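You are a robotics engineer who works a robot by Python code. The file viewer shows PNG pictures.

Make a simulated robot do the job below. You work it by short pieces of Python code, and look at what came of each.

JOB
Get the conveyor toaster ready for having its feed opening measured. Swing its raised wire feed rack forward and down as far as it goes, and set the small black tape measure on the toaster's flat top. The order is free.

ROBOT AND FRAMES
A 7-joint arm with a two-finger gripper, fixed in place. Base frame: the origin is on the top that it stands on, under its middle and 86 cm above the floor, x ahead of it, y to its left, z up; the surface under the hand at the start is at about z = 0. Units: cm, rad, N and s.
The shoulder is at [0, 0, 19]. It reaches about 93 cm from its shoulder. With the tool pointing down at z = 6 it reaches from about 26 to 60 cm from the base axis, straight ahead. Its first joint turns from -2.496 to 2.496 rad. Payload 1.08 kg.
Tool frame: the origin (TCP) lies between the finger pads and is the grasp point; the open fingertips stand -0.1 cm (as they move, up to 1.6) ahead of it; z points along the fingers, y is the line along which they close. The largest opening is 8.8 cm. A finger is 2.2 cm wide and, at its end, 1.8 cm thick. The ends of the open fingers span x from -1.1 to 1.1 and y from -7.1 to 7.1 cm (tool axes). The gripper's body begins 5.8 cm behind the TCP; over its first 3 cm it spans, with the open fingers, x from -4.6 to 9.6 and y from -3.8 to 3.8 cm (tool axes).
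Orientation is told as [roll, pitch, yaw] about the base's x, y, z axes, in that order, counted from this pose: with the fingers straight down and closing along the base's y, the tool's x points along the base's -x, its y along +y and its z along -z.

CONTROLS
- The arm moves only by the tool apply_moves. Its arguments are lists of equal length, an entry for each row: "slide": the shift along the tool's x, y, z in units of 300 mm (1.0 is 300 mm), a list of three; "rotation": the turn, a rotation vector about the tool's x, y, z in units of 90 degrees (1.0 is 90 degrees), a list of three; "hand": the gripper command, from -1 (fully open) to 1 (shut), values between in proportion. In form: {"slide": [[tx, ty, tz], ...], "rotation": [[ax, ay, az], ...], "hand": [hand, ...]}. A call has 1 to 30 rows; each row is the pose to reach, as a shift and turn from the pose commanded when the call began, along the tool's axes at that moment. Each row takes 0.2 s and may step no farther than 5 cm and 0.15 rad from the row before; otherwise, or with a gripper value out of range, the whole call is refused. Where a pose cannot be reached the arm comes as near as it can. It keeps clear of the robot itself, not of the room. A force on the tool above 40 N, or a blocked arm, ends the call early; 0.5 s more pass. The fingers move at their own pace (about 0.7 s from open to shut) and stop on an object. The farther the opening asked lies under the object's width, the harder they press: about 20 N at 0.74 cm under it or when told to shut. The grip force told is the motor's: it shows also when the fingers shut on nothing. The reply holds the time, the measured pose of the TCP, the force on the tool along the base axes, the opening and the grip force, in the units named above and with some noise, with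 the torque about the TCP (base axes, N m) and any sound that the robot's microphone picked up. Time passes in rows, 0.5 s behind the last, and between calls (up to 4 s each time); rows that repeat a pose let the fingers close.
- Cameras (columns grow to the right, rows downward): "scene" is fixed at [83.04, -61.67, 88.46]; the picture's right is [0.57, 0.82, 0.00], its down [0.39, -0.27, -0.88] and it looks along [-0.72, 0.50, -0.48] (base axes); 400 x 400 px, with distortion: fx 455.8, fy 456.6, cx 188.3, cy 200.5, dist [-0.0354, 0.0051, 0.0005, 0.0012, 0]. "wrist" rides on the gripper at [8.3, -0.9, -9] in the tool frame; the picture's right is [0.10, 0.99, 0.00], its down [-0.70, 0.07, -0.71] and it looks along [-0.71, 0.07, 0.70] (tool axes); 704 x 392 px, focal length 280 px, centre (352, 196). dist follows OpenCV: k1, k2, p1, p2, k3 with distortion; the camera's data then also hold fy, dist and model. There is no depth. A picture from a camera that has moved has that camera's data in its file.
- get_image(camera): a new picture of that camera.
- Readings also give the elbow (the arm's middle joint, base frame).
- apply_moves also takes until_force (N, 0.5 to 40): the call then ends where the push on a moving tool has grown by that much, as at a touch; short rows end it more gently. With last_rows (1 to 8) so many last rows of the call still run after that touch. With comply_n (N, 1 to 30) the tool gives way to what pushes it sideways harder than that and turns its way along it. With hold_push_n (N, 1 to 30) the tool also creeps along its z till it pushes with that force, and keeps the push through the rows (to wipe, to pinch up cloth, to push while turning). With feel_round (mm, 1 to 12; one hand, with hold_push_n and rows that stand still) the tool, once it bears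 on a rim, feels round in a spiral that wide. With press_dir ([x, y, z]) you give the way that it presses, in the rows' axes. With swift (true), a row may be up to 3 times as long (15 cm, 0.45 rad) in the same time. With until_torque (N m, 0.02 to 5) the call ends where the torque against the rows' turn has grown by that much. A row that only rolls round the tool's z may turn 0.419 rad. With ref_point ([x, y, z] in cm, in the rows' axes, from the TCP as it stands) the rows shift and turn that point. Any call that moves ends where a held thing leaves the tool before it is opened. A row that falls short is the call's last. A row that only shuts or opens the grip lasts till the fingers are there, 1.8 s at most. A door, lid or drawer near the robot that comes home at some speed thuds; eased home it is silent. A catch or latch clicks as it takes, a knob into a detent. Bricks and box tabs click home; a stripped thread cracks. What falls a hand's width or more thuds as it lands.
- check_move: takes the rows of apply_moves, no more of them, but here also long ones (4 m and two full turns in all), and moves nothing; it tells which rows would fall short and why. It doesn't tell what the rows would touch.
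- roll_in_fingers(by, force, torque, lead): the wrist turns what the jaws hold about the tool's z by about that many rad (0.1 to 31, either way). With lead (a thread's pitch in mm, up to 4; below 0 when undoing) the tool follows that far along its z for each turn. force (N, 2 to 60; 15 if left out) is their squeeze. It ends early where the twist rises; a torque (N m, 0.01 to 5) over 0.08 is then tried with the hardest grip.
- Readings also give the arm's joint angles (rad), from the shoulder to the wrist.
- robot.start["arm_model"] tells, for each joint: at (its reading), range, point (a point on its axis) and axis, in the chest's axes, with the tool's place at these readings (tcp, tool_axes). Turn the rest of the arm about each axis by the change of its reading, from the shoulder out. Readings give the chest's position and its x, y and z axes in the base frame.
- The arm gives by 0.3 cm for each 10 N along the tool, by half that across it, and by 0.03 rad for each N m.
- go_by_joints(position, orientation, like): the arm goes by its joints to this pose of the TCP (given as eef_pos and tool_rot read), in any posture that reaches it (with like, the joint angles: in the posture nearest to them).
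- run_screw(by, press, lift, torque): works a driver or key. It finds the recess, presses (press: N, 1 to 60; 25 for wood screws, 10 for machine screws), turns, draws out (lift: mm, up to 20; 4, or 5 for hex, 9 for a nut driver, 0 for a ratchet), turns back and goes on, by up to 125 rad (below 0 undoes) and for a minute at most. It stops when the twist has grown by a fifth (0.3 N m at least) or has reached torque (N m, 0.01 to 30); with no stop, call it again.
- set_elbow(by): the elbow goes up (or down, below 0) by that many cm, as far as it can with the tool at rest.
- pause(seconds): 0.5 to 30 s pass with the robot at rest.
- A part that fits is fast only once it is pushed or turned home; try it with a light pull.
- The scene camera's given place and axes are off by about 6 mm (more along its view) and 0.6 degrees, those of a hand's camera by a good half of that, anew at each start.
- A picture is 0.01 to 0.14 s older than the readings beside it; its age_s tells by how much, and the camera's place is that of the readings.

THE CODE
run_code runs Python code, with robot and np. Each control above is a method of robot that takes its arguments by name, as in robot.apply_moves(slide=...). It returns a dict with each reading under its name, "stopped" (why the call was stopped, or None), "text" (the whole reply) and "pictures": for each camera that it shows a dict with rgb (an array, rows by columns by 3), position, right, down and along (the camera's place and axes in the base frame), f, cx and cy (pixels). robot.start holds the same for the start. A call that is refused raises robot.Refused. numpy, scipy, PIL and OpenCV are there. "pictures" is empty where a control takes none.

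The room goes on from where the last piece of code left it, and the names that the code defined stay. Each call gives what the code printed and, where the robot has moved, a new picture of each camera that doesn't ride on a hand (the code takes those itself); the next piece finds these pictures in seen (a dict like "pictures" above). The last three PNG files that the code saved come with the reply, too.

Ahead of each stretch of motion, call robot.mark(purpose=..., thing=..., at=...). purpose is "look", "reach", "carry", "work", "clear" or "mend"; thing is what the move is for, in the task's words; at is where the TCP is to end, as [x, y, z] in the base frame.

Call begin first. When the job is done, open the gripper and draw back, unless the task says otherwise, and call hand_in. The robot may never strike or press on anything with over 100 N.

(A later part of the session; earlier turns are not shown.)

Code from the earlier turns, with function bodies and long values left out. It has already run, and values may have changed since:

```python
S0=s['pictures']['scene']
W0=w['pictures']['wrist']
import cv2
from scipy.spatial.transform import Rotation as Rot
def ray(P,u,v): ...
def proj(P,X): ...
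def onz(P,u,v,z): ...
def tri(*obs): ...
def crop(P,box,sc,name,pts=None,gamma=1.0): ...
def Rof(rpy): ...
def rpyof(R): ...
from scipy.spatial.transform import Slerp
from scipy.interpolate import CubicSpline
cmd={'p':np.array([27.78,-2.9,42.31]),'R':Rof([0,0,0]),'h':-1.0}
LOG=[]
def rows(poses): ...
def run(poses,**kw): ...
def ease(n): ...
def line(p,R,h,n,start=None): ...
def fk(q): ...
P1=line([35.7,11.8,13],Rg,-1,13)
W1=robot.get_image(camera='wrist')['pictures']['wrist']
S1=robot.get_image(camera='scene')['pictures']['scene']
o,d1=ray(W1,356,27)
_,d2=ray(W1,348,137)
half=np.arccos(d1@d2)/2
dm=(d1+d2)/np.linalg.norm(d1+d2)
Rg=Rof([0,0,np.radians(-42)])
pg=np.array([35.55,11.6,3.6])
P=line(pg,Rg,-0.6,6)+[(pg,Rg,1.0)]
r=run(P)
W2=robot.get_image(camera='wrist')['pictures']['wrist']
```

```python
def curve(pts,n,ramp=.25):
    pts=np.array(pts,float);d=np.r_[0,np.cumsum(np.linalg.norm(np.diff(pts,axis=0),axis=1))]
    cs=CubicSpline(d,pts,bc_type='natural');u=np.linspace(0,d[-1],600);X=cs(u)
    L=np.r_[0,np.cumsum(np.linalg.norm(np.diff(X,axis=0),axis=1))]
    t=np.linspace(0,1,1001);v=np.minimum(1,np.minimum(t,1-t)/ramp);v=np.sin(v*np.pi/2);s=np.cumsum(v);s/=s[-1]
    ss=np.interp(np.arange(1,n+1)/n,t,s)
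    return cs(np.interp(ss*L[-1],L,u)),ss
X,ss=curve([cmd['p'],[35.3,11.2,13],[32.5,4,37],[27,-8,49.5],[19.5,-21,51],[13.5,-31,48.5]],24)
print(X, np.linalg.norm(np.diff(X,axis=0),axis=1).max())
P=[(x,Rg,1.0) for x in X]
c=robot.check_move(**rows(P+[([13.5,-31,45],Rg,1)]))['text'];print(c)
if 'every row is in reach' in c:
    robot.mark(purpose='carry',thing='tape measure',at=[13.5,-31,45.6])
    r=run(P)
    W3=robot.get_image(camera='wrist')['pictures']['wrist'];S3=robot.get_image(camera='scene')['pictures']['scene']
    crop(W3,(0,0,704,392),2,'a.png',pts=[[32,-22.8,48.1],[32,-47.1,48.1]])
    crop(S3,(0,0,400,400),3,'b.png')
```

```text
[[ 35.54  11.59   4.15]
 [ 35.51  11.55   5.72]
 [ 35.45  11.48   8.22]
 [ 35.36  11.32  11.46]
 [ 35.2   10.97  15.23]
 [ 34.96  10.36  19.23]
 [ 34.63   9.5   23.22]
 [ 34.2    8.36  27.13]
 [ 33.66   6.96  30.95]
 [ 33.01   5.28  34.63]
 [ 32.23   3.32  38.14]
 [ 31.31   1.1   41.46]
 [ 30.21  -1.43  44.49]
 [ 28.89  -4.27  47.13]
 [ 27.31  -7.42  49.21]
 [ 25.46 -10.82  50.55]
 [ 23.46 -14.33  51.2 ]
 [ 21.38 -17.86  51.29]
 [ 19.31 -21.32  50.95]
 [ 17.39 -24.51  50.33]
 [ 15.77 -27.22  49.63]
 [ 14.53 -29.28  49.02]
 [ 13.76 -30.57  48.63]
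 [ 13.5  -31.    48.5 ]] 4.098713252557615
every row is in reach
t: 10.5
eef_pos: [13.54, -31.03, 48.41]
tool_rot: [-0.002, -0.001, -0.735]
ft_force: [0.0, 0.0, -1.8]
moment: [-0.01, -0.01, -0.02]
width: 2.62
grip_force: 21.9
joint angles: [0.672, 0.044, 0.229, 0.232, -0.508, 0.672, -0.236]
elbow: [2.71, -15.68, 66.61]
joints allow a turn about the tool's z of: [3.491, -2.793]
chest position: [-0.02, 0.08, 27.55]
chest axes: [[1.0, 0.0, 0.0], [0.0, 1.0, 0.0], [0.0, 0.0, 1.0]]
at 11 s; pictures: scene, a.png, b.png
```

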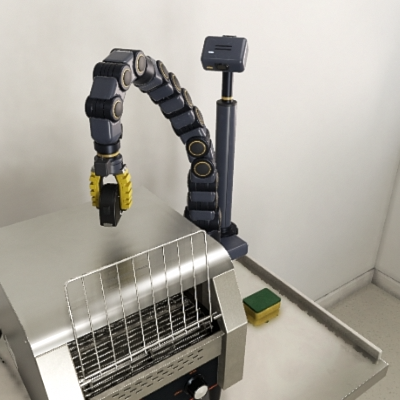

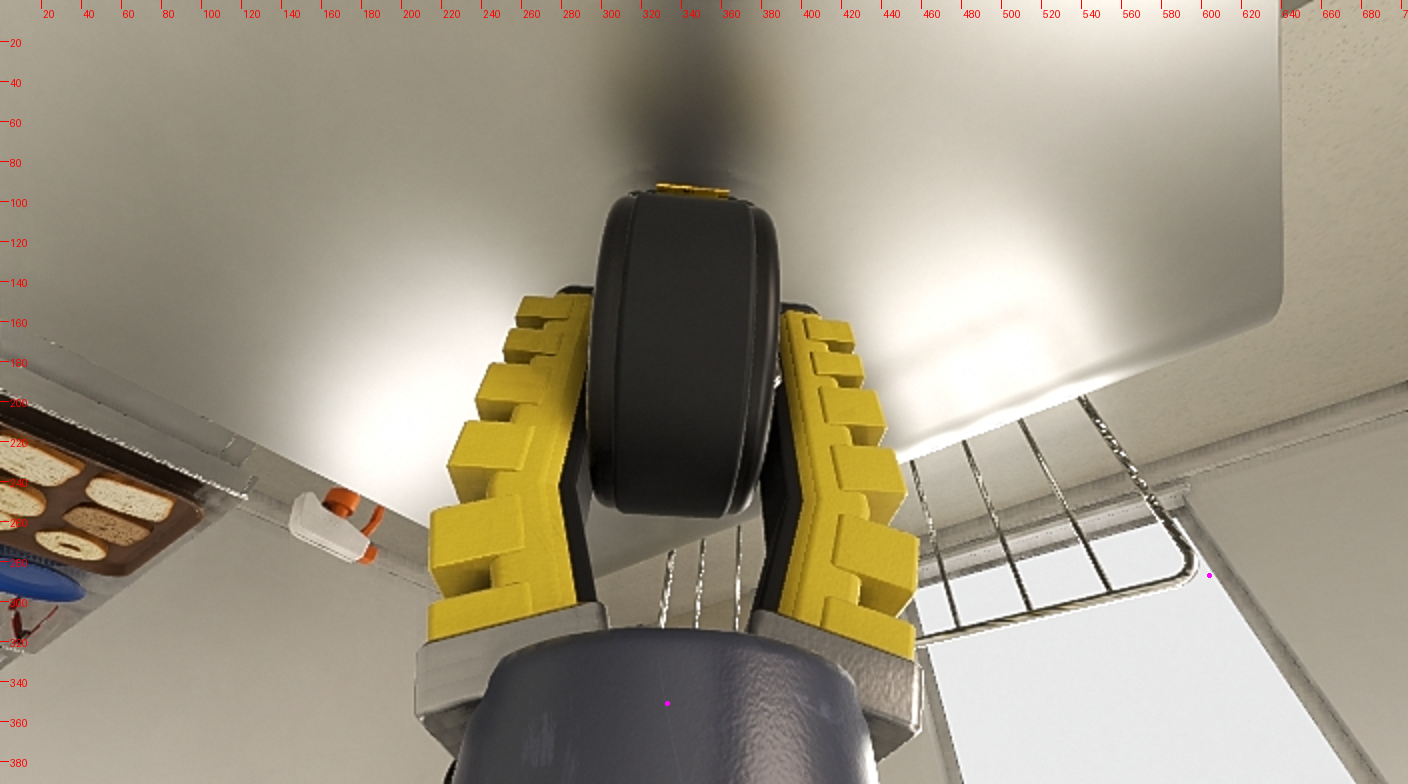

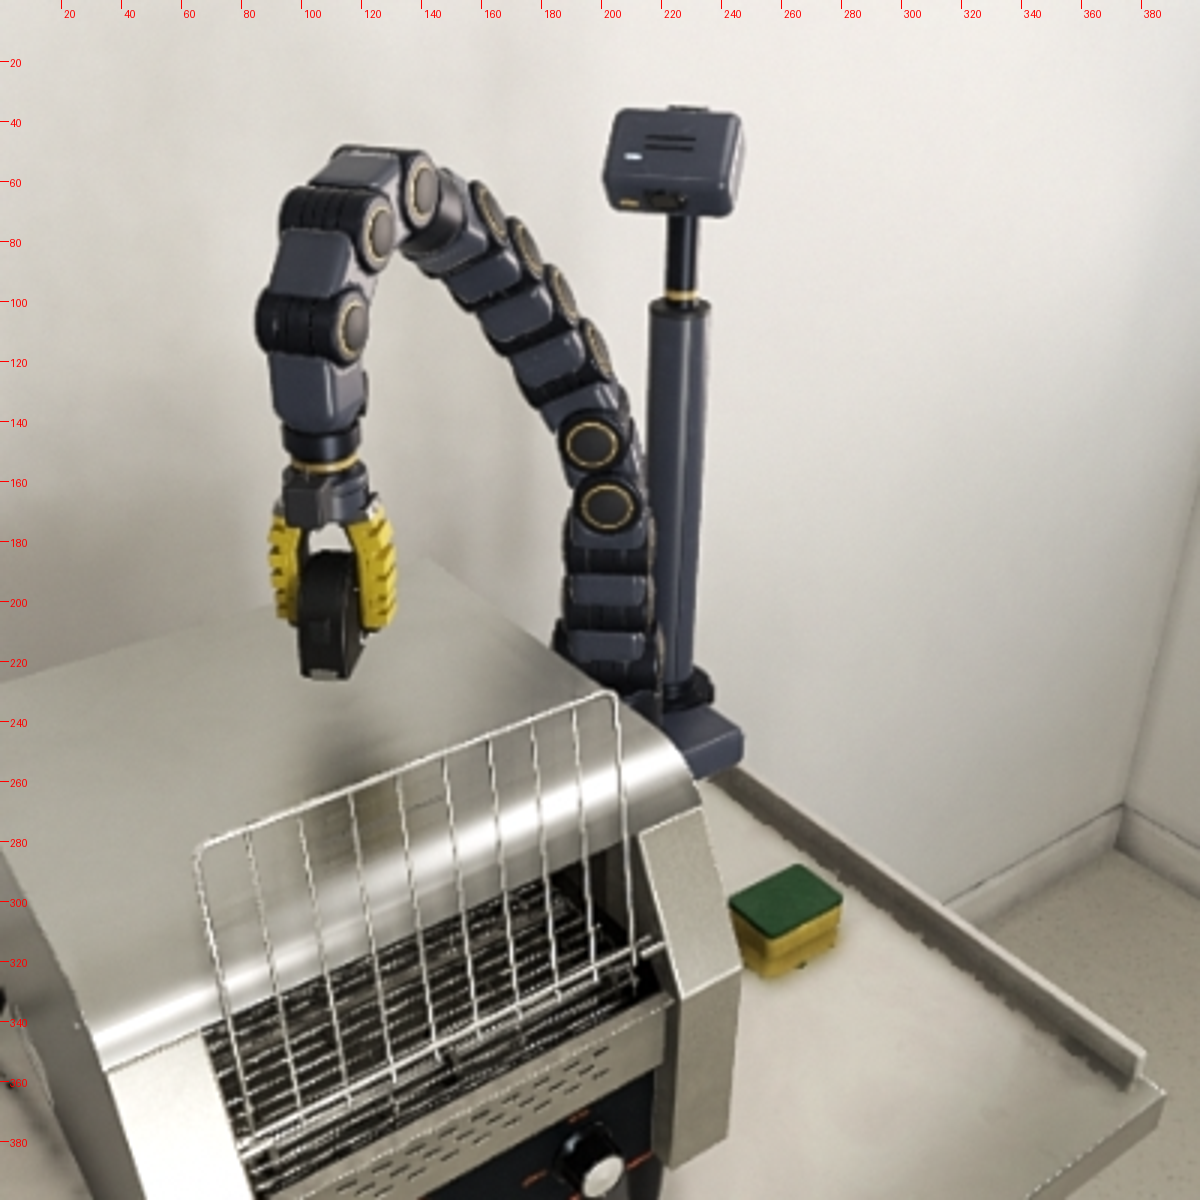

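```python
zs=[48.0,47.5,47.0,46.6,46.3,46.05,45.8,45.55,45.3,45.05,44.8,44.55,44.3,44.05]
r=run([([13.5,-31,z],Rg,1.0) for z in zs],until_force=3.5)
W4=robot.get_image(camera='wrist')['pictures']['wrist'];S4=robot.get_image(camera='scene')['pictures']['scene']
crop(W4,(0,0,704,392),2,'a.png',pts=[[32,-22.8,48.1],[32,-47.1,48.1]])
crop(W3,(440,170,640,340),6,'b.png')
crop(W4,(440,190,680,392),5,'c.png')
```

```text
t: 13.5
eef_pos: [13.5, -30.98, 45.01]
tool_rot: [-0.002, -0.001, -0.735]
ft_force: [-0.5, 0.3, 0.0]
moment: [0.02, -0.01, -0.03]
width: 2.62
grip_force: 21.9
joint angles: [0.712, 0.03, 0.251, 0.286, -0.525, 0.618, -0.185]
elbow: [1.77, -15.94, 65.83]
joints allow a turn about the tool's z of: [3.665, -2.967]
chest position: [-0.02, 0.08, 27.55]
chest axes: [[1.0, 0.0, 0.0], [0.0, 1.0, 0.0], [0.0, 0.0, 1.0]]
stopped in row 12: the force on the tool changed by as much as was asked; the commanded pose now lies on the row's line, as far along as the tool got
at 13 s; pictures: scene, a.png, b.png, c.png
```

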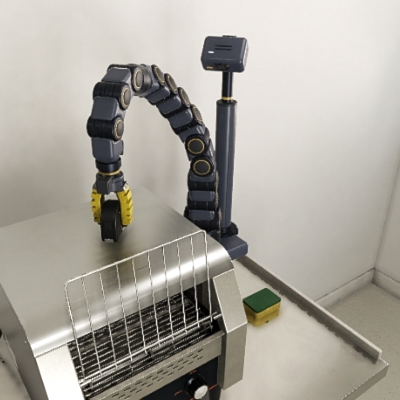

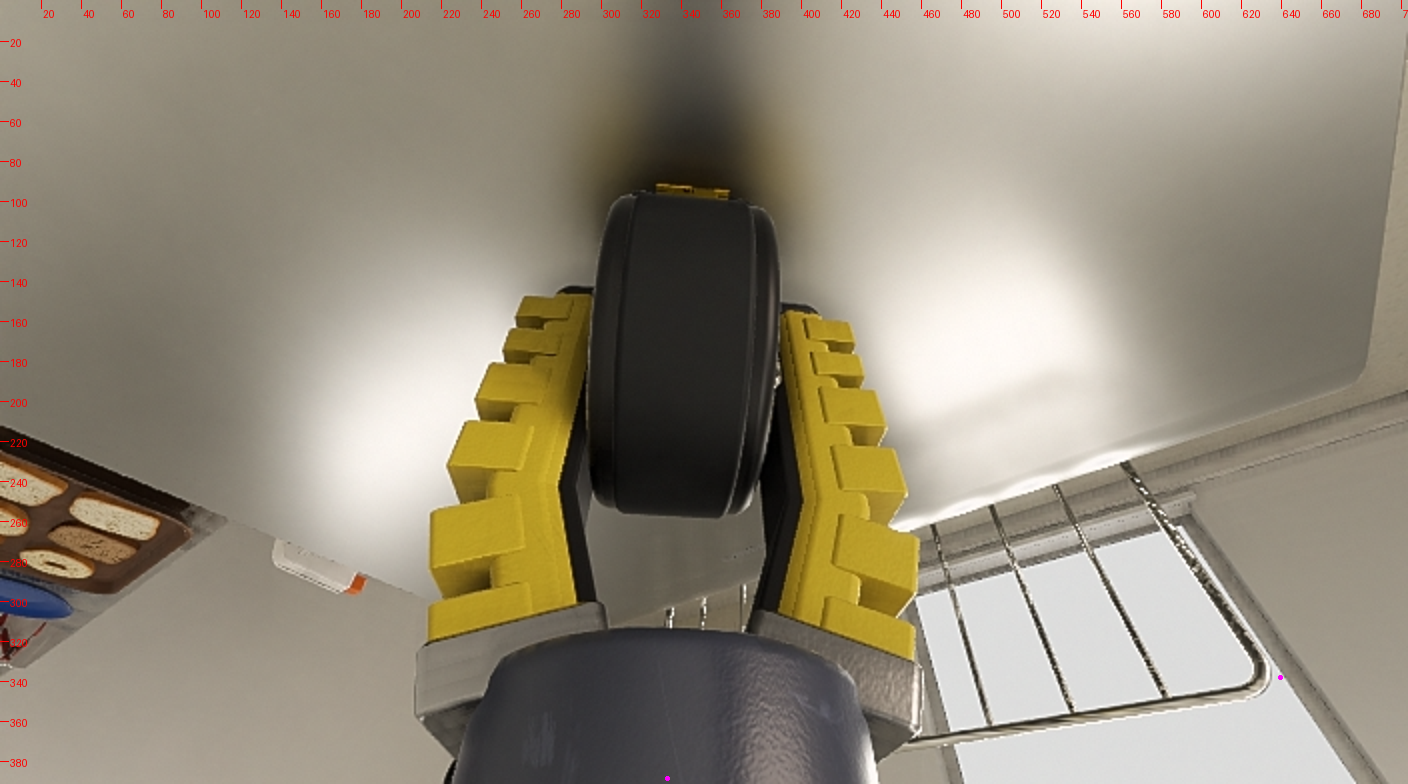

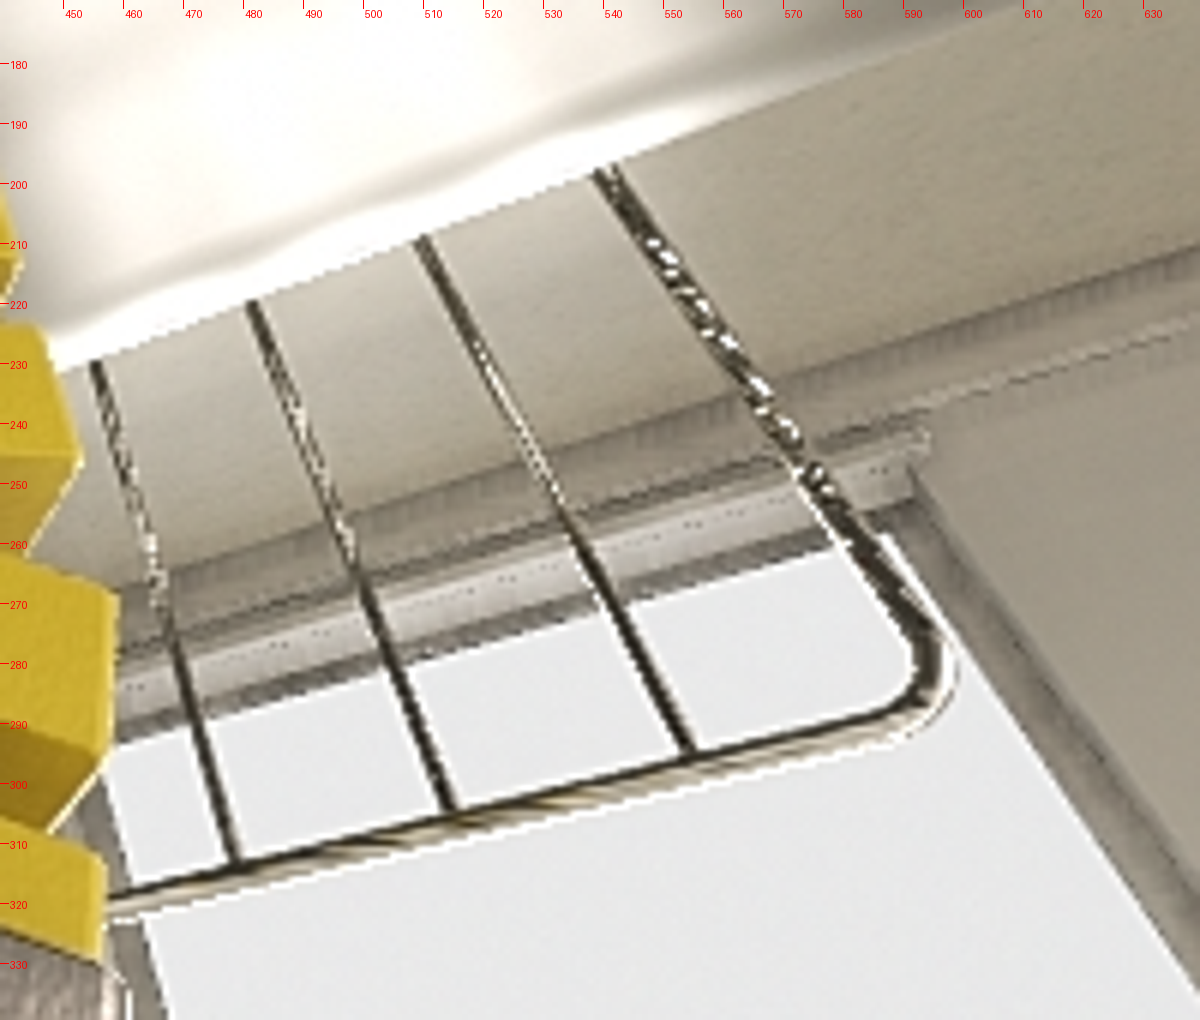

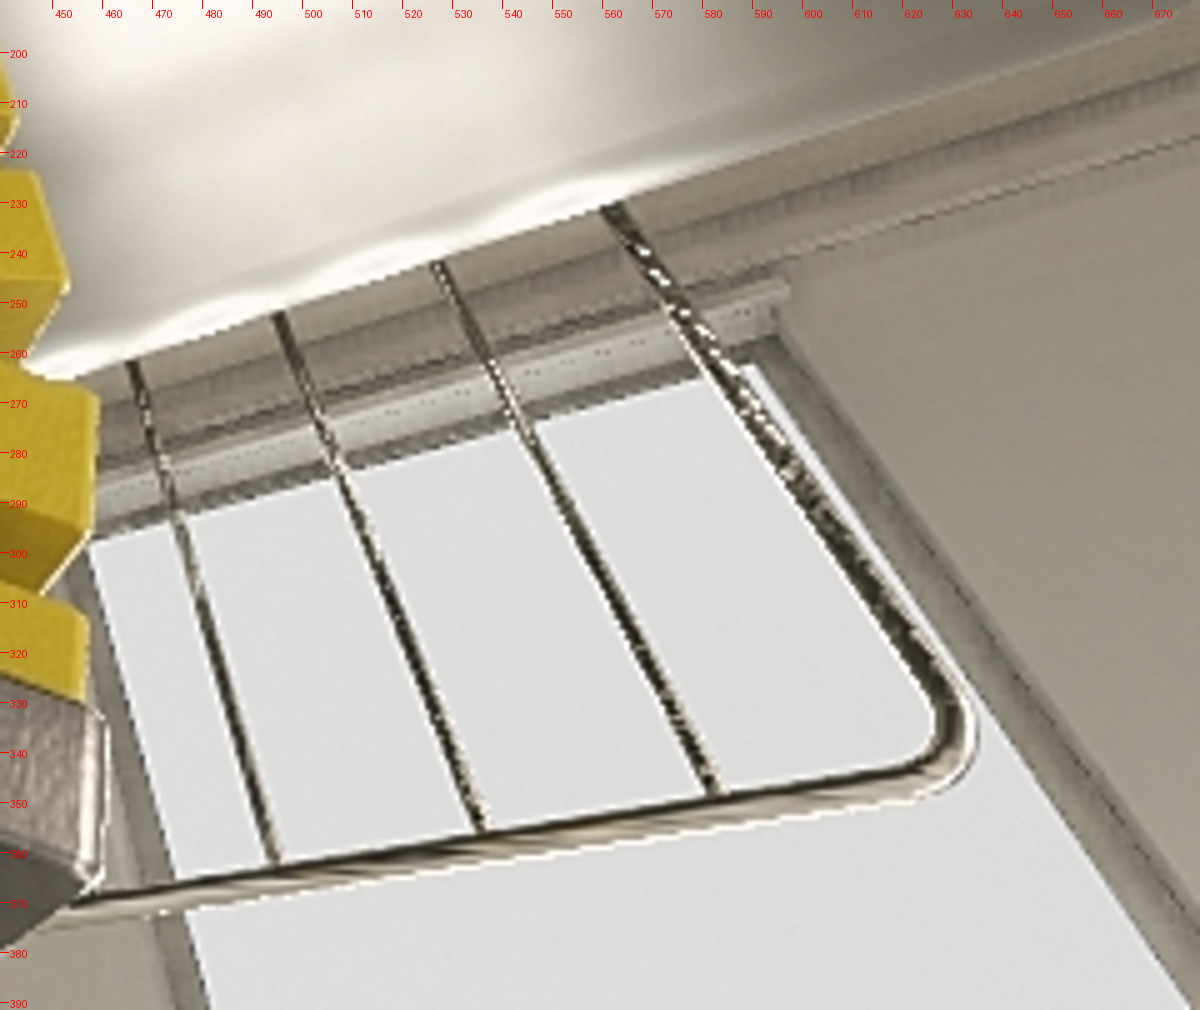

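```python
from scipy.optimize import least_squares
def adj(P,x):
    Q=dict(P);M=np.c_[P['right'],P['down'],P['along']];M2=M@Rot.from_rotvec(x[:3]).as_matrix()
    Q['right'],Q['down'],Q['along']=M2.T;Q['position']=P['position']+M@x[3:6];return Q
obs={'tc':[('s',388,363.5),(W0,475,116),(W1,553,78),(W2,637,156)],
'A':[('s',233.3,268.3),(W0,114.5,175.8)],'B':[('s',246.7,322),(W0,196,148.5)],'C':[('s',242,378),(W0,240.7,80),(W1,95,344)],
'j1':[('s',190.5,234),(W3,555,296.5),(W4,583.5,351)],'j2':[('s',176.3,239.3),(W3,515,306.5),(W4,536.5,358)],'j3':[('s',161.6,244.7),(W3,479.3,315.3),(W4,495,364.7)],
'btn':[('s',328.3,359),(W0,418,80.5),(W1,347,139)]}
names=list(obs)
X0=np.array([tri(*[(S0 if isinstance(P,str) else P,u,v) for P,u,v in obs[n]])[0] for n in names])
def res(x):
    out=list(x[:3]/.008)+list(x[3:6]/np.array([.5,.5,.9]))+list(x[6:9]/.005)+list(x[9:12]/.3)
    Sa=adj(S0,x[:6]);X=x[12:].reshape(-1,3)
    for n,Xi in zip(names,X):
        for P,u,v in obs[n]:
            if isinstance(P,str): out+=list((proj(Sa,Xi)[0]-[u,v])/.6)
            else: out+=list((proj(adj(P,x[6:12]),Xi)[0]-[u,v])/1.2)
    out.append(X[0,2]/.1)
    return np.array(out)
sol=least_squares(res,np.r_[np.zeros(12),X0.ravel()]);xb=sol.x
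print(sol.cost,np.degrees(xb[:3]),xb[3:6],np.degrees(xb[6:9]),xb[9:12])
for n,a,b in zip(names,X0,xb[12:].reshape(-1,3)):print(n,a,b)
SA=adj(S0,xb[:6])
def ony(P,u,v,y):
    o,d=ray(P,u,v); return o+d*(y-o[1])/d[1]
imgs=[robot.get_image(camera='scene')['pictures']['scene']['rgb'].astype(float) for i in range(4)]+[S0['rgb'],S1['rgb'],S3['rgb'],S4['rgb']]
SM=dict(SA);SM['rgb']=np.mean(imgs,axis=0).astype(np.uint8)
crop(SM,(180,290,240,350),16,'a.png',gamma=.75)
crop(SM,(60,345,130,400),16,'b.png',gamma=.75)
```

```text
9.061004595886725 [ 0.17 -0.33  0.03] [-0.3  -0.3   0.07] [-0.29 -0.17 -0.15] [ 0.19 -0.2   0.15]
tc [46.29 24.03 -0.69] [45.56 23.51  0.02]
A [ 32.68 -17.1   38.13] [ 32.05 -17.01  38.33]
B [ 37.37 -17.16  28.71] [ 36.78 -17.13  29.03]
C [ 36.9  -17.04  13.66] [ 36.62 -17.09  13.85]
j1 [ 32.02 -25.78  48.16] [ 30.89 -25.75  48.29]
j2 [ 32.   -28.6   48.17] [ 30.88 -28.48  48.31]
j3 [ 31.94 -31.4   48.2 ] [ 30.87 -31.2   48.33]
btn [38.62  9.35  3.5 ] [38.19  9.24  4.03]
at 13 s; pictures: a.png, b.png
```

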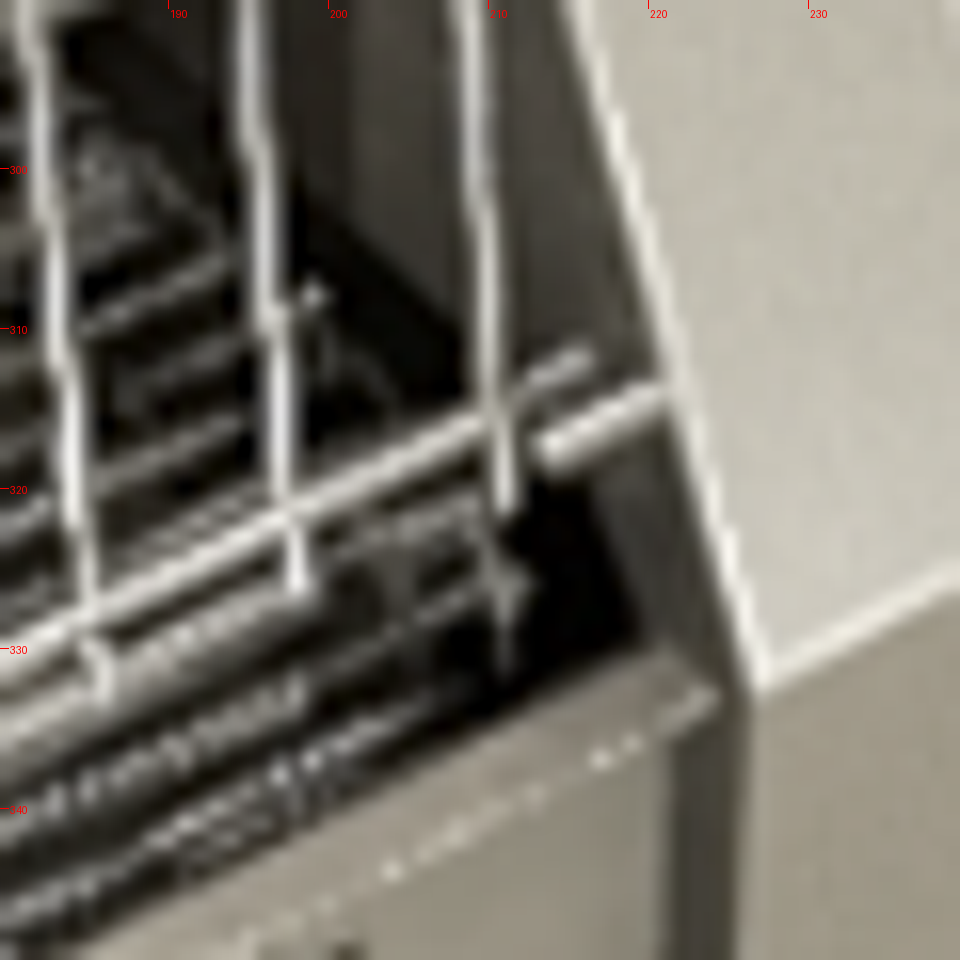

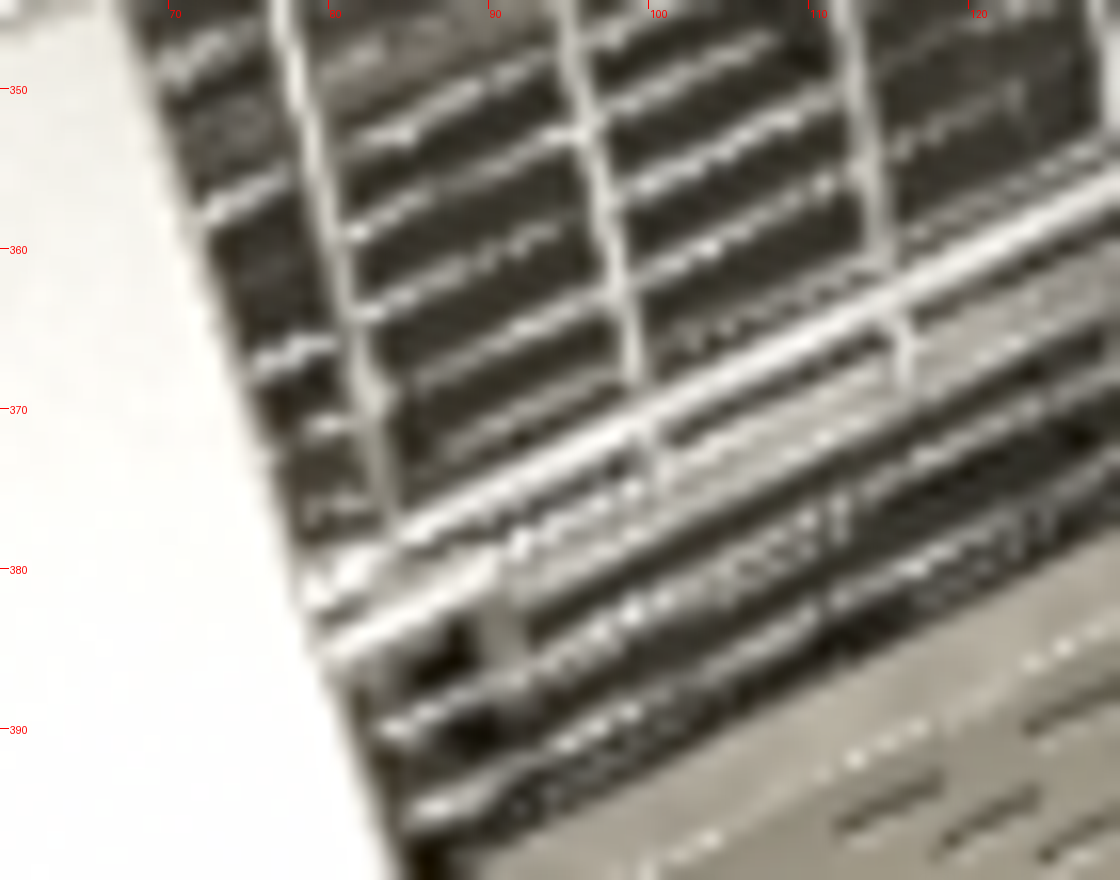

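```python
for P in (S0,SA):
    print('hinge',ony(P,210.3,315.5,-23.02),ony(P,197.3,321.8,-25.75),ony(P,84.3,378,-47.4),'top',ony(P,204.3,229,-23.02),'pin',ony(P,221,314,-21.5),ony(P,221,314,-21.3), 'Bin',ony(P,227,332,-21.5))
    print('top edge',ony(P,185,215,-17.05),ony(P,215,240,-17.05), ony(P,143,186,-17.05))
WA=lambda P:adj(P,xb[6:12])
print('top edge w',onz(W3,638,50,41.35),onz(WA(W3),638,50,41.35),onz(W4,695,80,41.35),onz(WA(W4),695,80,41.35))
print('profile',[ony(W0,u,v,-17.05)[[0,2]] for u,v in [(0,122),(20,145),(40,163),(60,174),(80,179),(100,180),(114,176)]])
rng=np.array(robot.start['arm_model']['range'])
def ik(p,R,q0,w=.02):
    def f(q):
        pp,RR,_=fk(q);return np.r_[(pp-p),Rot.from_matrix(RR@R.T).as_rotvec()*20,w*(q-q0)*[1,3,2,4,1,3,1]]
    s=least_squares(f,np.clip(q0,rng[:,0]+1e-4,rng[:,1]-1e-4),bounds=(rng[:,0],rng[:,1]));return s.x,np.linalg.norm(s.fun[:6])
H=np.array([34.1,0,31.2])
def rackpose(th,beta,rad,y,flip=1,back=0):
    # th: rack angle from vertical (forward +), beta: tool tilt from radial toward +y
    er=np.array([np.sin(th),0,np.cos(th)]);et=np.array([np.cos(th),0,-np.sin(th)]);ey=np.array([0,1.,0])
    z=-(er*np.cos(beta)+ey*np.sin(beta));yy=et*flip;x=np.cross(yy,z)
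    return H+er*rad+ey*y-z*back,np.c_[x,yy,z]
qn=np.array(r['joint angles'])
for beta in (45,60,75,90):
  for flip in (1,-1):
    q=qn.copy();print('beta',beta,'flip',flip,'x',rackpose(0,np.radians(beta),15,-24,flip)[1][:,0])
    for th in (-9,15,40,65,90,105):
        p,R=rackpose(np.radians(th),np.radians(beta),15.5,-24,flip)
        q,e=ik(p,R,q);print('  ',th,q,round(e,2))
```

```text
hinge [ 34.62 -23.02  31.31] [ 34.41 -25.75  31.12] [ 34.95 -47.4   31.81] top [ 32.34 -23.02  48.41] pin [ 35.76 -21.5   31.72] [ 35.53 -21.3   31.44] Bin [ 37.64 -21.5   28.88]
top edge [ 18.04 -17.05  42.19] [ 27.85 -17.05  41.54] [  1.19 -17.05  41.72]
hinge [ 33.31 -23.02  31.09] [ 33.07 -25.75  30.86] [ 32.85 -47.4   30.55] top [ 31.09 -23.02  48.39] pin [ 34.49 -21.5   31.54] [ 34.25 -21.3   31.25] Bin [ 36.38 -21.5   28.67]
top edge [ 16.56 -17.05  42.16] [ 26.53 -17.05  41.5 ] [ -0.64 -17.05  41.67]
top edge w [ 19.88 -16.86  41.35] [ 19.76 -16.95  41.35] [ 20.1  -16.8   41.35] [ 19.92 -16.91  41.35]
profile [array([26.52, 41.54]), array([27.6 , 41.56]), array([28.67, 41.42]), array([29.65, 41.04]), array([30.55, 40.4 ]), array([31.43, 39.5 ]), array([31.93, 38.59])]
beta 45 flip 1 x [-0.    0.71 -0.71]
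   -9 [ 0.47  0.   -0.2   0.42 -0.3   0.35  1.35] 0.0
   15 [ 0.44  0.16 -0.19  0.24 -0.48  0.56  1.16] 0.0
   40 [-0.26  0.36  0.2   0.03 -1.28  0.68  0.62] 0.98
   65 [-0.23  0.47  0.17 -0.01 -1.39  0.68  0.31] 3.93
   90 [-0.21  0.57  0.16 -0.04 -1.53  0.68 -0.01] 4.97
   105 [-0.22  0.63  0.17 -0.05 -1.61  0.68 -0.19] 4.62
beta 45 flip -1 x [ 0.   -0.71  0.71]
   -9 [ 0.07 -0.    0.14  0.42 -1.09  0.46 -1.41] 0.0
   15 [-0.02  0.16  0.1   0.25 -1.01  0.58 -1.88] 0.0
   40 [-0.26  0.36  0.2   0.03 -1.28  0.68 -2.52] 0.98
   65 [-0.23  0.47  0.17 -0.01 -1.39  0.68 -2.83] 3.93
   90 [-0.2   0.54  0.15  0.01 -1.5   0.68 -3.  ] 5.11
   105 [-0.2   0.55  0.14  0.07 -1.55  0.68 -3.  ] 5.36
beta 60 flip 1 x [-0.    0.5  -0.87]
   -9 [ 0.43 -0.   -0.36  0.46 -0.31  0.3   1.55] 0.0
   15 [ 0.48  0.12 -0.32  0.31 -0.48  0.47  1.28] 0.0
   40 [ 0.38  0.28 -0.24  0.17 -0.84  0.63  0.95] 0.0
   65 [-0.02  0.44  0.02  0.05 -1.36  0.68  0.45] 0.0
   90 [-0.1   0.57  0.06 -0.04 -1.56  0.68 -0.02] 0.58
   105 [-0.1   0.62  0.07 -0.05 -1.62  0.68 -0.18] 0.28
beta 60 flip -1 x [ 0.   -0.5   0.87]
   -9 [ 0.04  0.    0.07  0.47 -1.25  0.45 -1.14] 0.0
   15 [-0.04  0.13  0.07  0.34 -1.18  0.54 -1.65] 0.0
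   40 [-0.03  0.28  0.04  0.2  -1.19  0.62 -2.15] 0.0
   65 [-0.02  0.44  0.02  0.05 -1.36  0.68 -2.69] 0.0
   90 [-0.07  0.53  0.04  0.03 -1.51  0.68 -3.  ] 0.81
   105 [-0.04  0.53  0.02  0.09 -1.52  0.68 -3.  ] 1.23
beta 75 flip 1 x [-0.    0.26 -0.97]
   -9 [ 0.37  0.01 -0.52  0.49 -0.32  0.27  1.78] 0.0
   15 [ 0.49  0.1  -0.45  0.36 -0.5   0.4   1.44] 0.0
   40 [ 0.49  0.23 -0.39  0.25 -0.77  0.53  1.11] 0.0
   65 [ 0.41  0.34 -0.32  0.19 -1.05  0.61  0.75] 0.0
   90 [ 0.35  0.43 -0.28  0.17 -1.24  0.64  0.45] 0.0
   105 [ 0.34  0.46 -0.27  0.18 -1.3   0.65  0.31] 0.0
beta 75 flip -1 x [ 0.   -0.26  0.97]
   -9 [ 0.    0.02  0.01  0.51 -1.39  0.47 -0.87] 0.0
   15 [-0.03  0.12  0.02  0.41 -1.35  0.52 -1.4 ] 0.0
   40 [-0.04  0.24  0.02  0.31 -1.35  0.56 -1.89] 0.0
   65 [-0.03  0.34  0.01  0.23 -1.38  0.59 -2.32] 0.0
   90 [-0.02  0.42 -0.    0.2  -1.43  0.61 -2.65] 0.0
   105 [-0.02  0.45 -0.01  0.21 -1.46  0.61 -2.78] 0.0
beta 90 flip 1 x [-0.  0. -1.]
   -9 [ 0.29  0.05 -0.63  0.51 -0.47  0.28  2.09] 0.0
   15 [ 0.44  0.1  -0.55  0.41 -0.64  0.36  1.7 ] 0.0
   40 [ 0.49  0.19 -0.49  0.33 -0.81  0.44  1.31] 0.0
   65 [ 0.48  0.28 -0.44  0.29 -0.98  0.49  0.95] 0.0
   90 [ 0.46  0.34 -0.41  0.27 -1.09  0.52  0.64] 0.0
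   105 [ 0.45  0.37 -0.41  0.28 -1.12  0.52  0.48] 0.0
beta 90 flip -1 x [ 0. -0.  1.]
   -9 [-0.02  0.06 -0.05  0.54 -1.48  0.51 -0.63] 0.0
   15 [-0.01  0.13 -0.04  0.47 -1.5   0.52 -1.15] 0.0
   40 [-0.    0.21 -0.03  0.39 -1.52  0.52 -1.63] 0.0
   65 [-0.01  0.28 -0.02  0.34 -1.53  0.53 -2.05] 0.0
   90 [-0.01  0.34 -0.01  0.32 -1.54  0.53 -2.39] 0.0
   105 [-0.01  0.37 -0.01  0.33 -1.54  0.53 -2.55] 0.0
at 13 s; pictures: none, as the robot has not moved
```

```python
H=np.array([33.8,0,31.15]);th0=np.radians(-7.4);beta=np.radians(68);RAD=15.3;YG=-24.0
def grip_pts(h):
    w=(1-h)/2*8.8;pts=[]
    tipz=1.6-1.7*(w/8.8)**2;tin=w/2*1.15
    for s in (1,-1):
        for t in np.linspace(0,1,8):
            for x in (-1.1,1.1):
                for o in (0,2.2): pts.append([x,s*(1.5+(tin-1.5)*t+o),-5.8+(tipz+5.8)*t])
    for x in np.linspace(-4.6,4,4):
        for y in (-3.8,0,3.8):
            for z in (-5.8,-9,-14,-18): pts.append([x,y,z])
    for x in (7,9.6,11.5):
        for y in (-3,1.5):
            for z in (-7.5,-10,-12.5): pts.append([x,y,z])
    return np.array(pts)
prof=np.array([[0,0],[0,41.5],[27.8,41.6],[30,41.1],[31.7,39.6],[32.5,38.3],[37.2,29],[37.2,0]],np.float32)
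def clear(p,R,h,th=th0):
    X=p+grip_pts(h)@R.T
    d2=np.array([max(0,-cv2.pointPolygonTest(prof,(float(x[0]),float(x[2])),True)) for x in X]);dy=np.maximum(0,X[:,1]+16.9)
    dt=np.hypot(d2,dy).min()
    tp=(np.linalg.norm(X-[13.4,-31,44.7],axis=1)-3.6).min()
    er=np.array([np.sin(th),0,np.cos(th)]);et=np.array([np.cos(th),0,-np.sin(th)])
    a=(X-H)@er;b=(X-H)@et
    dr=np.sqrt(b**2+np.maximum(0,a-17.6)**2+np.maximum(0,X[:,1]+22.8)**2).min()
    return np.array([dt,tp,dr])
pp,Rp=rackpose(th0,beta,RAD,YG,1,back=6)
X,ss=curve([cmd['p'],[13.6,-30.7,50],[16,-26.5,54],[23.5,-19.5,52.5],pp],18)
sl=Slerp([0,1],Rot.from_matrix([cmd['R'],Rp]))
k=np.clip((np.arange(1,19)-4)/14,0,1);k=.45*k+.55*(1-np.cos(np.pi*k))/2
kh=np.clip((np.arange(1,19)-7)/8,0,1)
PT=[(cmd['p'].copy(),cmd['R'],-0.4)]+[(x,sl(kk).as_matrix(),-0.4+0.55*h) for x,kk,h in zip(X,k,kh)]
Rl=cmd['R']
for p,R,h in PT:
    print(p,round(h,2),clear(p,R,h),round(Rot.from_matrix(Rl.T@R).magnitude(),3));Rl=R
arc=[rackpose(np.radians(t),beta,RAD,YG,1)+(0.8,) for t in (-7.4,5,20,35,50,65,80,90,100)]
for p,R,h in arc: print(p,clear(p,R,0.15))
print(robot.check_move(**rows(PT+arc))['text'])
```

```text
[ 13.5  -30.98  45.01] -0.4 [ 2.67 -0.23 12.27] 0.0
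[ 13.48 -31.01  45.38] -0.4 [ 3.04 -0.13 12.36] 0.0
[ 13.44 -31.08  46.44] -0.4 [ 4.1   0.18 12.66] 0.0
[ 13.42 -31.08  48.07] -0.4 [ 5.72  0.88 13.24] 0.0
[ 13.6 -30.7  50. ] -0.4 [ 7.66  2.05 13.28] 0.0
[ 14.13 -29.66  51.76] -0.4 [ 9.29  3.18 12.83] 0.057
[ 14.93 -28.21  53.09] -0.4 [10.45  4.29 12.2 ] 0.077
[ 15.95 -26.57  53.97] -0.4 [11.15  5.38 11.38] 0.095
[ 17.17 -24.88  54.38] -0.33 [11.33  6.04 10.39] 0.111
[ 18.54 -23.26  54.35] -0.26 [11.11  6.71  9.25] 0.124
[ 20.03 -21.8   53.98] -0.19 [10.61  7.49  8.06] 0.133
[ 21.63 -20.55  53.36] -0.12 [9.93 8.4  6.88] 0.137
[ 23.35 -19.57  52.57] -0.06 [9.17 9.38 5.75] 0.137
[ 25.17 -18.92  51.7 ] 0.01 [ 8.43 10.41  4.77] 0.133
[ 27.05 -18.58  50.78] 0.08 [ 7.53 11.51  4.11] 0.124
[ 28.83 -18.45  49.9 ] 0.15 [ 6.51 12.62  3.38] 0.111
[ 30.27 -18.43  49.18] 0.15 [ 5.68 13.52  3.21] 0.095
[ 31.22 -18.43  48.71] 0.15 [ 5.13 14.15  3.42] 0.077
[ 31.54 -18.44  48.55] 0.15 [ 4.9  14.39  3.53] 0.057
[ 31.83 -24.    46.32] [ 2.67 11.53  1.87]
[ 35.13 -24.    46.39] [ 3.52 14.76  0.33]
[ 39.03 -24.    45.53] [ 4.37 18.35  2.49]
[ 42.58 -24.    43.68] [ 5.18 21.92  6.09]
[ 45.52 -24.    40.98] [ 6.13 25.28  9.28]
[ 47.67 -24.    37.62] [ 6.76 28.3  11.81]
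[ 48.87 -24.    33.81] [ 6.23 30.47 12.43]
[ 49.1  -24.    31.15] [ 5.84 31.33 12.37]
[ 48.87 -24.    28.49] [ 5.55 32.08 11.86]
every row is in reach
at 13 s; pictures: scene
```

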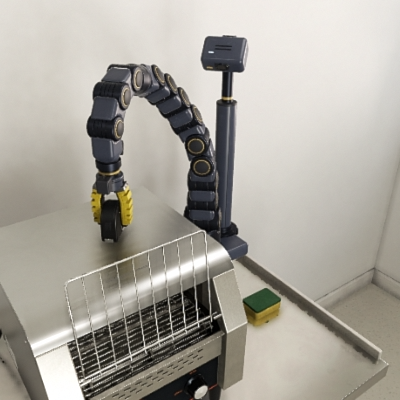

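```python
robot.mark(purpose='clear',thing='tape measure',at=[13.6,-30.8,51])
p0=cmd['p'].copy();Rc=cmd['R']
r=run([(p0,Rc,-0.4)]+line([13.6,-30.8,51],Rc,-0.4,4,start=(p0,Rc,-0.4)))
W5=robot.get_image(camera='wrist')['pictures']['wrist']
X,ss=curve([cmd['p'],[16,-26.5,53.8],[23.5,-19.5,52.5],pp],14)
sl=Slerp([0,1],Rot.from_matrix([cmd['R'],Rp]))
k=np.arange(1,15)/14;k=.45*k+.55*(1-np.cos(np.pi*k))/2
kh=np.clip((np.arange(1,15)-3)/8,0,1)
PT=[(x,sl(min(kk,1)).as_matrix(),-0.4+0.55*h) for x,kk,h in zip(X,k,kh)]
cl=np.array([clear(*a) for a in PT]).min(0);print(cl)
c=robot.check_move(**rows(PT))['text'];print(c)
if not r['stopped'] and cl.min()>2 and 'every row' in c:
    robot.mark(purpose='reach',thing='wire feed rack',at=[31.8,-24,46.3])
    r=run(PT)
W6=robot.get_image(camera='wrist')['pictures']['wrist'];S6=robot.get_image(camera='scene')['pictures']['scene']
def rackpts(th):
    er=np.array([np.sin(th),0,np.cos(th)])
    return [H+er*a+[0,-23.02,0] for a in np.linspace(0,17.4,8)]+[H+er*17.4+[0,y,0] for y in np.linspace(-23.02,-47.4,10)]
crop(W6,(0,0,704,392),2,'a.png',pts=rackpts(th0))
crop(S6,(0,0,400,400),3,'b.png')
```

```text
t: 15.2
eef_pos: [13.68, -30.77, 50.55]
tool_rot: [-0.002, -0.005, -0.733]
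ft_force: [-0.2, 0.0, 0.0]
moment: [0.02, 0.01, -0.02]
width: 6.31
grip_force: 3.1
joint angles: [1.079, 0.072, 0.035, 0.216, -0.077, 0.686, -0.396]
elbow: [5.47, -13.99, 68.28]
out of reach, approached as far as the arm can: row 5 (row 5: joint 6 at its end (1 is at the shoulder); short by 0.4 cm and 0.0 rad)
joints allow a turn about the tool's z of: [3.491, -2.618]
chest position: [-0.02, 0.08, 27.55]
chest axes: [[1.0, 0.0, 0.0], [0.0, 1.0, 0.0], [0.0, 0.0, 1.0]]
[4.9  3.01 3.21]
would fall short: row 9, 10, 11, 12, 13, 14 (row 9: the arm would meet the robot's body; short by 1.8 cm and 0.105 rad; another posture of the arm reaches the last pose)
at 15 s; pictures: scene, a.png, b.png
```

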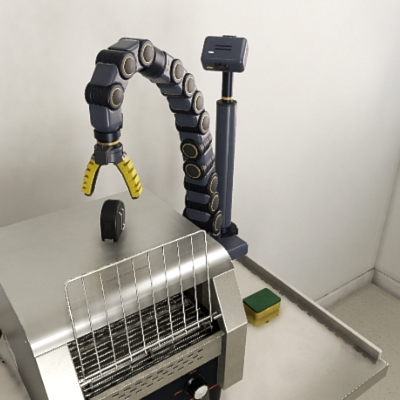

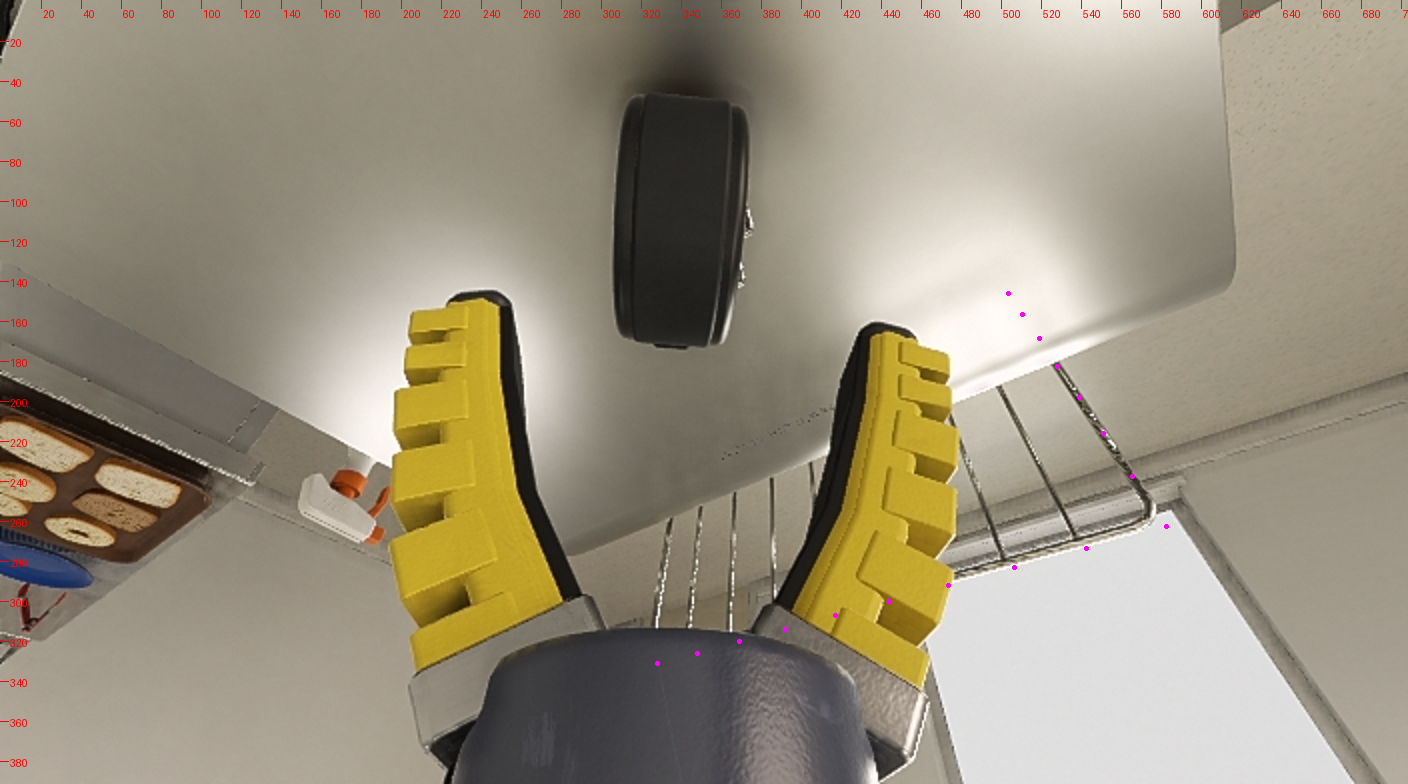

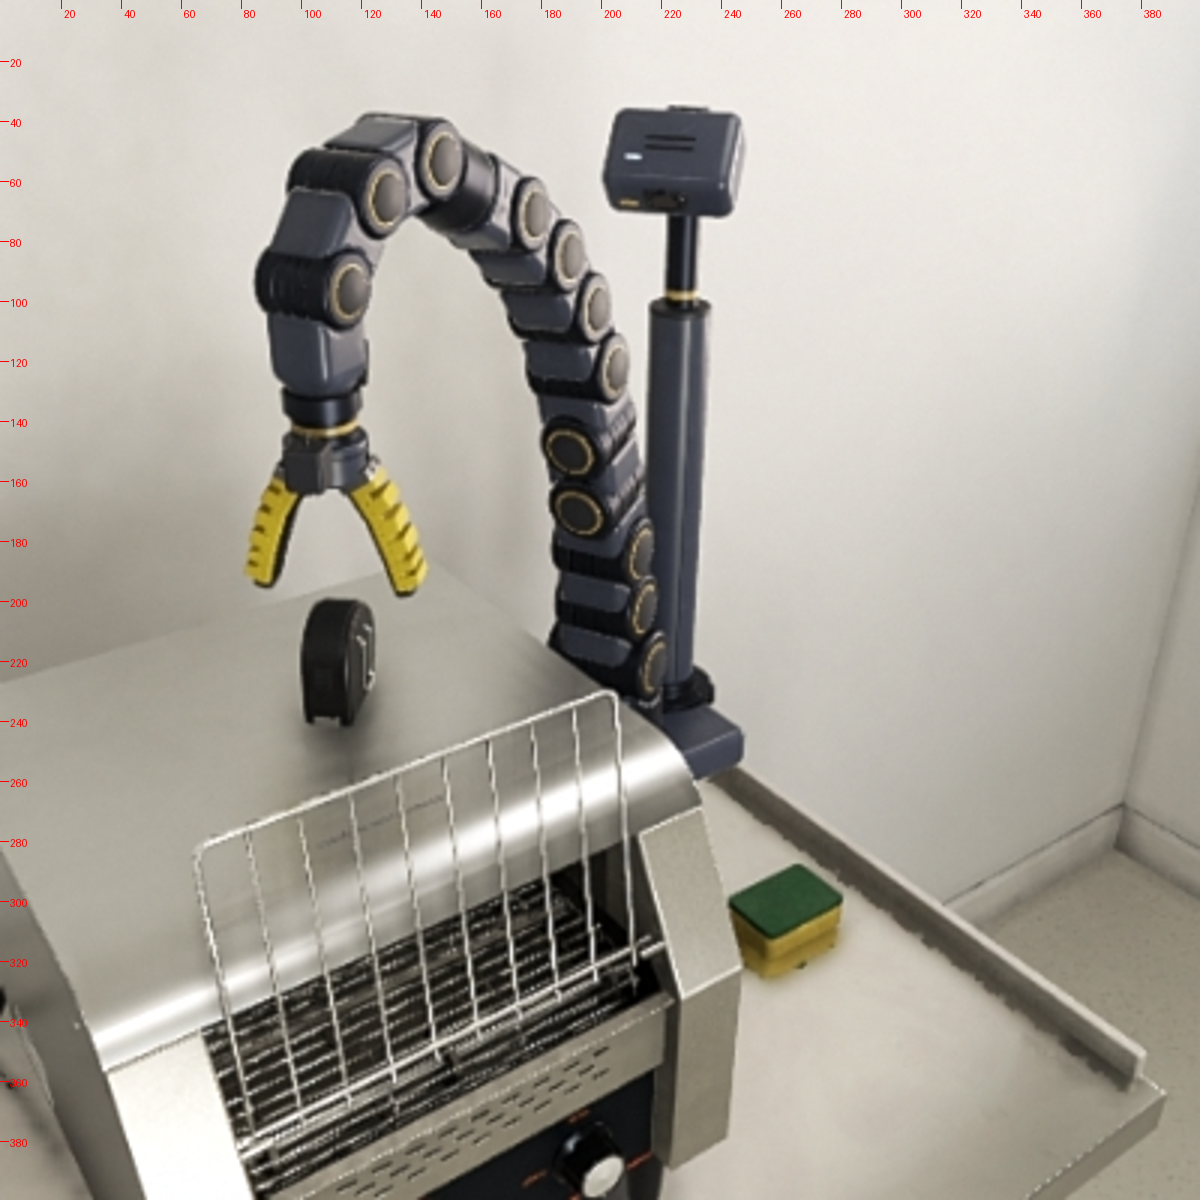

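```python
print(r['stopped'],cmd)
def mk(via,n,delay,pp,Rp):
    X,ss=curve([cmd['p']]+via+[pp],n)
    sl=Slerp([0,1],Rot.from_matrix([cmd['R'],Rp]))
    t=np.arange(1,n+1)/n;k=t**delay;k=.6*k+.4*(1-np.cos(np.pi*k))/2
    kh=np.clip((np.arange(1,n+1)-3)/8,0,1)
    return [(x,sl(min(kk,1)).as_matrix(),-0.4+0.55*h) for x,kk,h in zip(X,k,kh)]
cands={}
for vi,via in enumerate(([[17.5,-26,52],[25,-18.5,51]],[[19,-27,52.5],[28,-20,53]],[[20,-28.5,53],[30,-23,54.5]],[[18,-25,51.5],[26,-16,50]])):
  for n,delay in ((16,1.0),(16,1.5),(20,2.0)):
    PT=mk(via,n,delay,pp,Rp);cands[vi,n,delay]=PT
    Rs=[cmd['R']]+[a[1] for a in PT]
    print(vi,n,delay,np.array([clear(*a) for a in PT]).min(0),round(max(Rot.from_matrix(a.T@b).magnitude() for a,b in zip(Rs,Rs[1:])),3),robot.check_move(**rows(PT+arc))['text'])
```

```text
None {'p': array([ 13.6, -30.8,  51. ]), 'R': array([[-0.74,  0.67, -0.  ],
       [ 0.67,  0.74, -0.  ],
       [-0.  , -0.  , -1.  ]]), 'h': np.float64(-0.4)}
0 16 1.0 [4.9  2.63 3.31] 0.112 would fall short: row 10, 11, 12, 13, 14, 15, 16, 17, 18, 19, 20, 21, 22, 23, 24, 25 (row 10: joint 3, 6 at its end (1 is at the shoulder); short by 1.9 cm and 0.105 rad; another posture of the arm reaches the last pose)
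0 16 1.5 [4.9  2.63 3.36] 0.139 would fall short: row 11, 12, 13, 14, 15, 16, 17, 18, 19, 20, 21, 22, 23, 24, 25 (row 11: the arm would meet the robot's body; short by 1.2 cm and 0.087 rad; another posture of the arm reaches the last pose)
0 20 2.0 [4.9  2.58 3.44] 0.137 every row is in reach
1 16 1.0 [4.9 2.6 3.4] 0.112 every row is in reach
1 16 1.5 [4.9  2.6  3.42] 0.139 would fall short: row 10, 11, 12, 13, 14, 15, 16, 17, 18, 19 (row 10: the arm would meet the robot's body; short by 1.0 cm and 0.07 rad; another posture of the arm reaches the last pose)
1 20 2.0 [4.9  2.55 3.41] 0.137 every row is in reach
2 16 1.0 [4.9  2.67 3.04] 0.112 every row is in reach
2 16 1.5 [4.9  2.68 2.99] 0.139 every row is in reach
2 20 2.0 [4.9  2.69 2.91] 0.137 would fall short: row 3, 4, 5, 6 (row 3: joint 6 at its end (1 is at the shoulder); short by 0.7 cm and 0.0 rad; another posture of the arm reaches the last pose)
3 16 1.0 [4.9  2.43 3.53] 0.112 would fall short: row 9, 10, 11, 12, 13, 14, 15, 16, 17, 18, 19, 20, 21, 22, 23, 24, 25 (row 9: the arm would meet the robot's body; short by 1.2 cm and 0.07 rad; another posture of the arm reaches the last pose)
3 16 1.5 [4.9  2.4  3.53] 0.139 every row is in reach
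3 20 2.0 [4.9  2.35 3.53] 0.137 would fall short: row 11, 12, 13, 14, 15, 16, 17, 18, 19, 20, 21, 22, 23, 24 (row 11: the arm would meet the robot's body; short by 1.4 cm and 0.07 rad; another posture of the arm reaches the last pose)
at 15 s; pictures: scene
```

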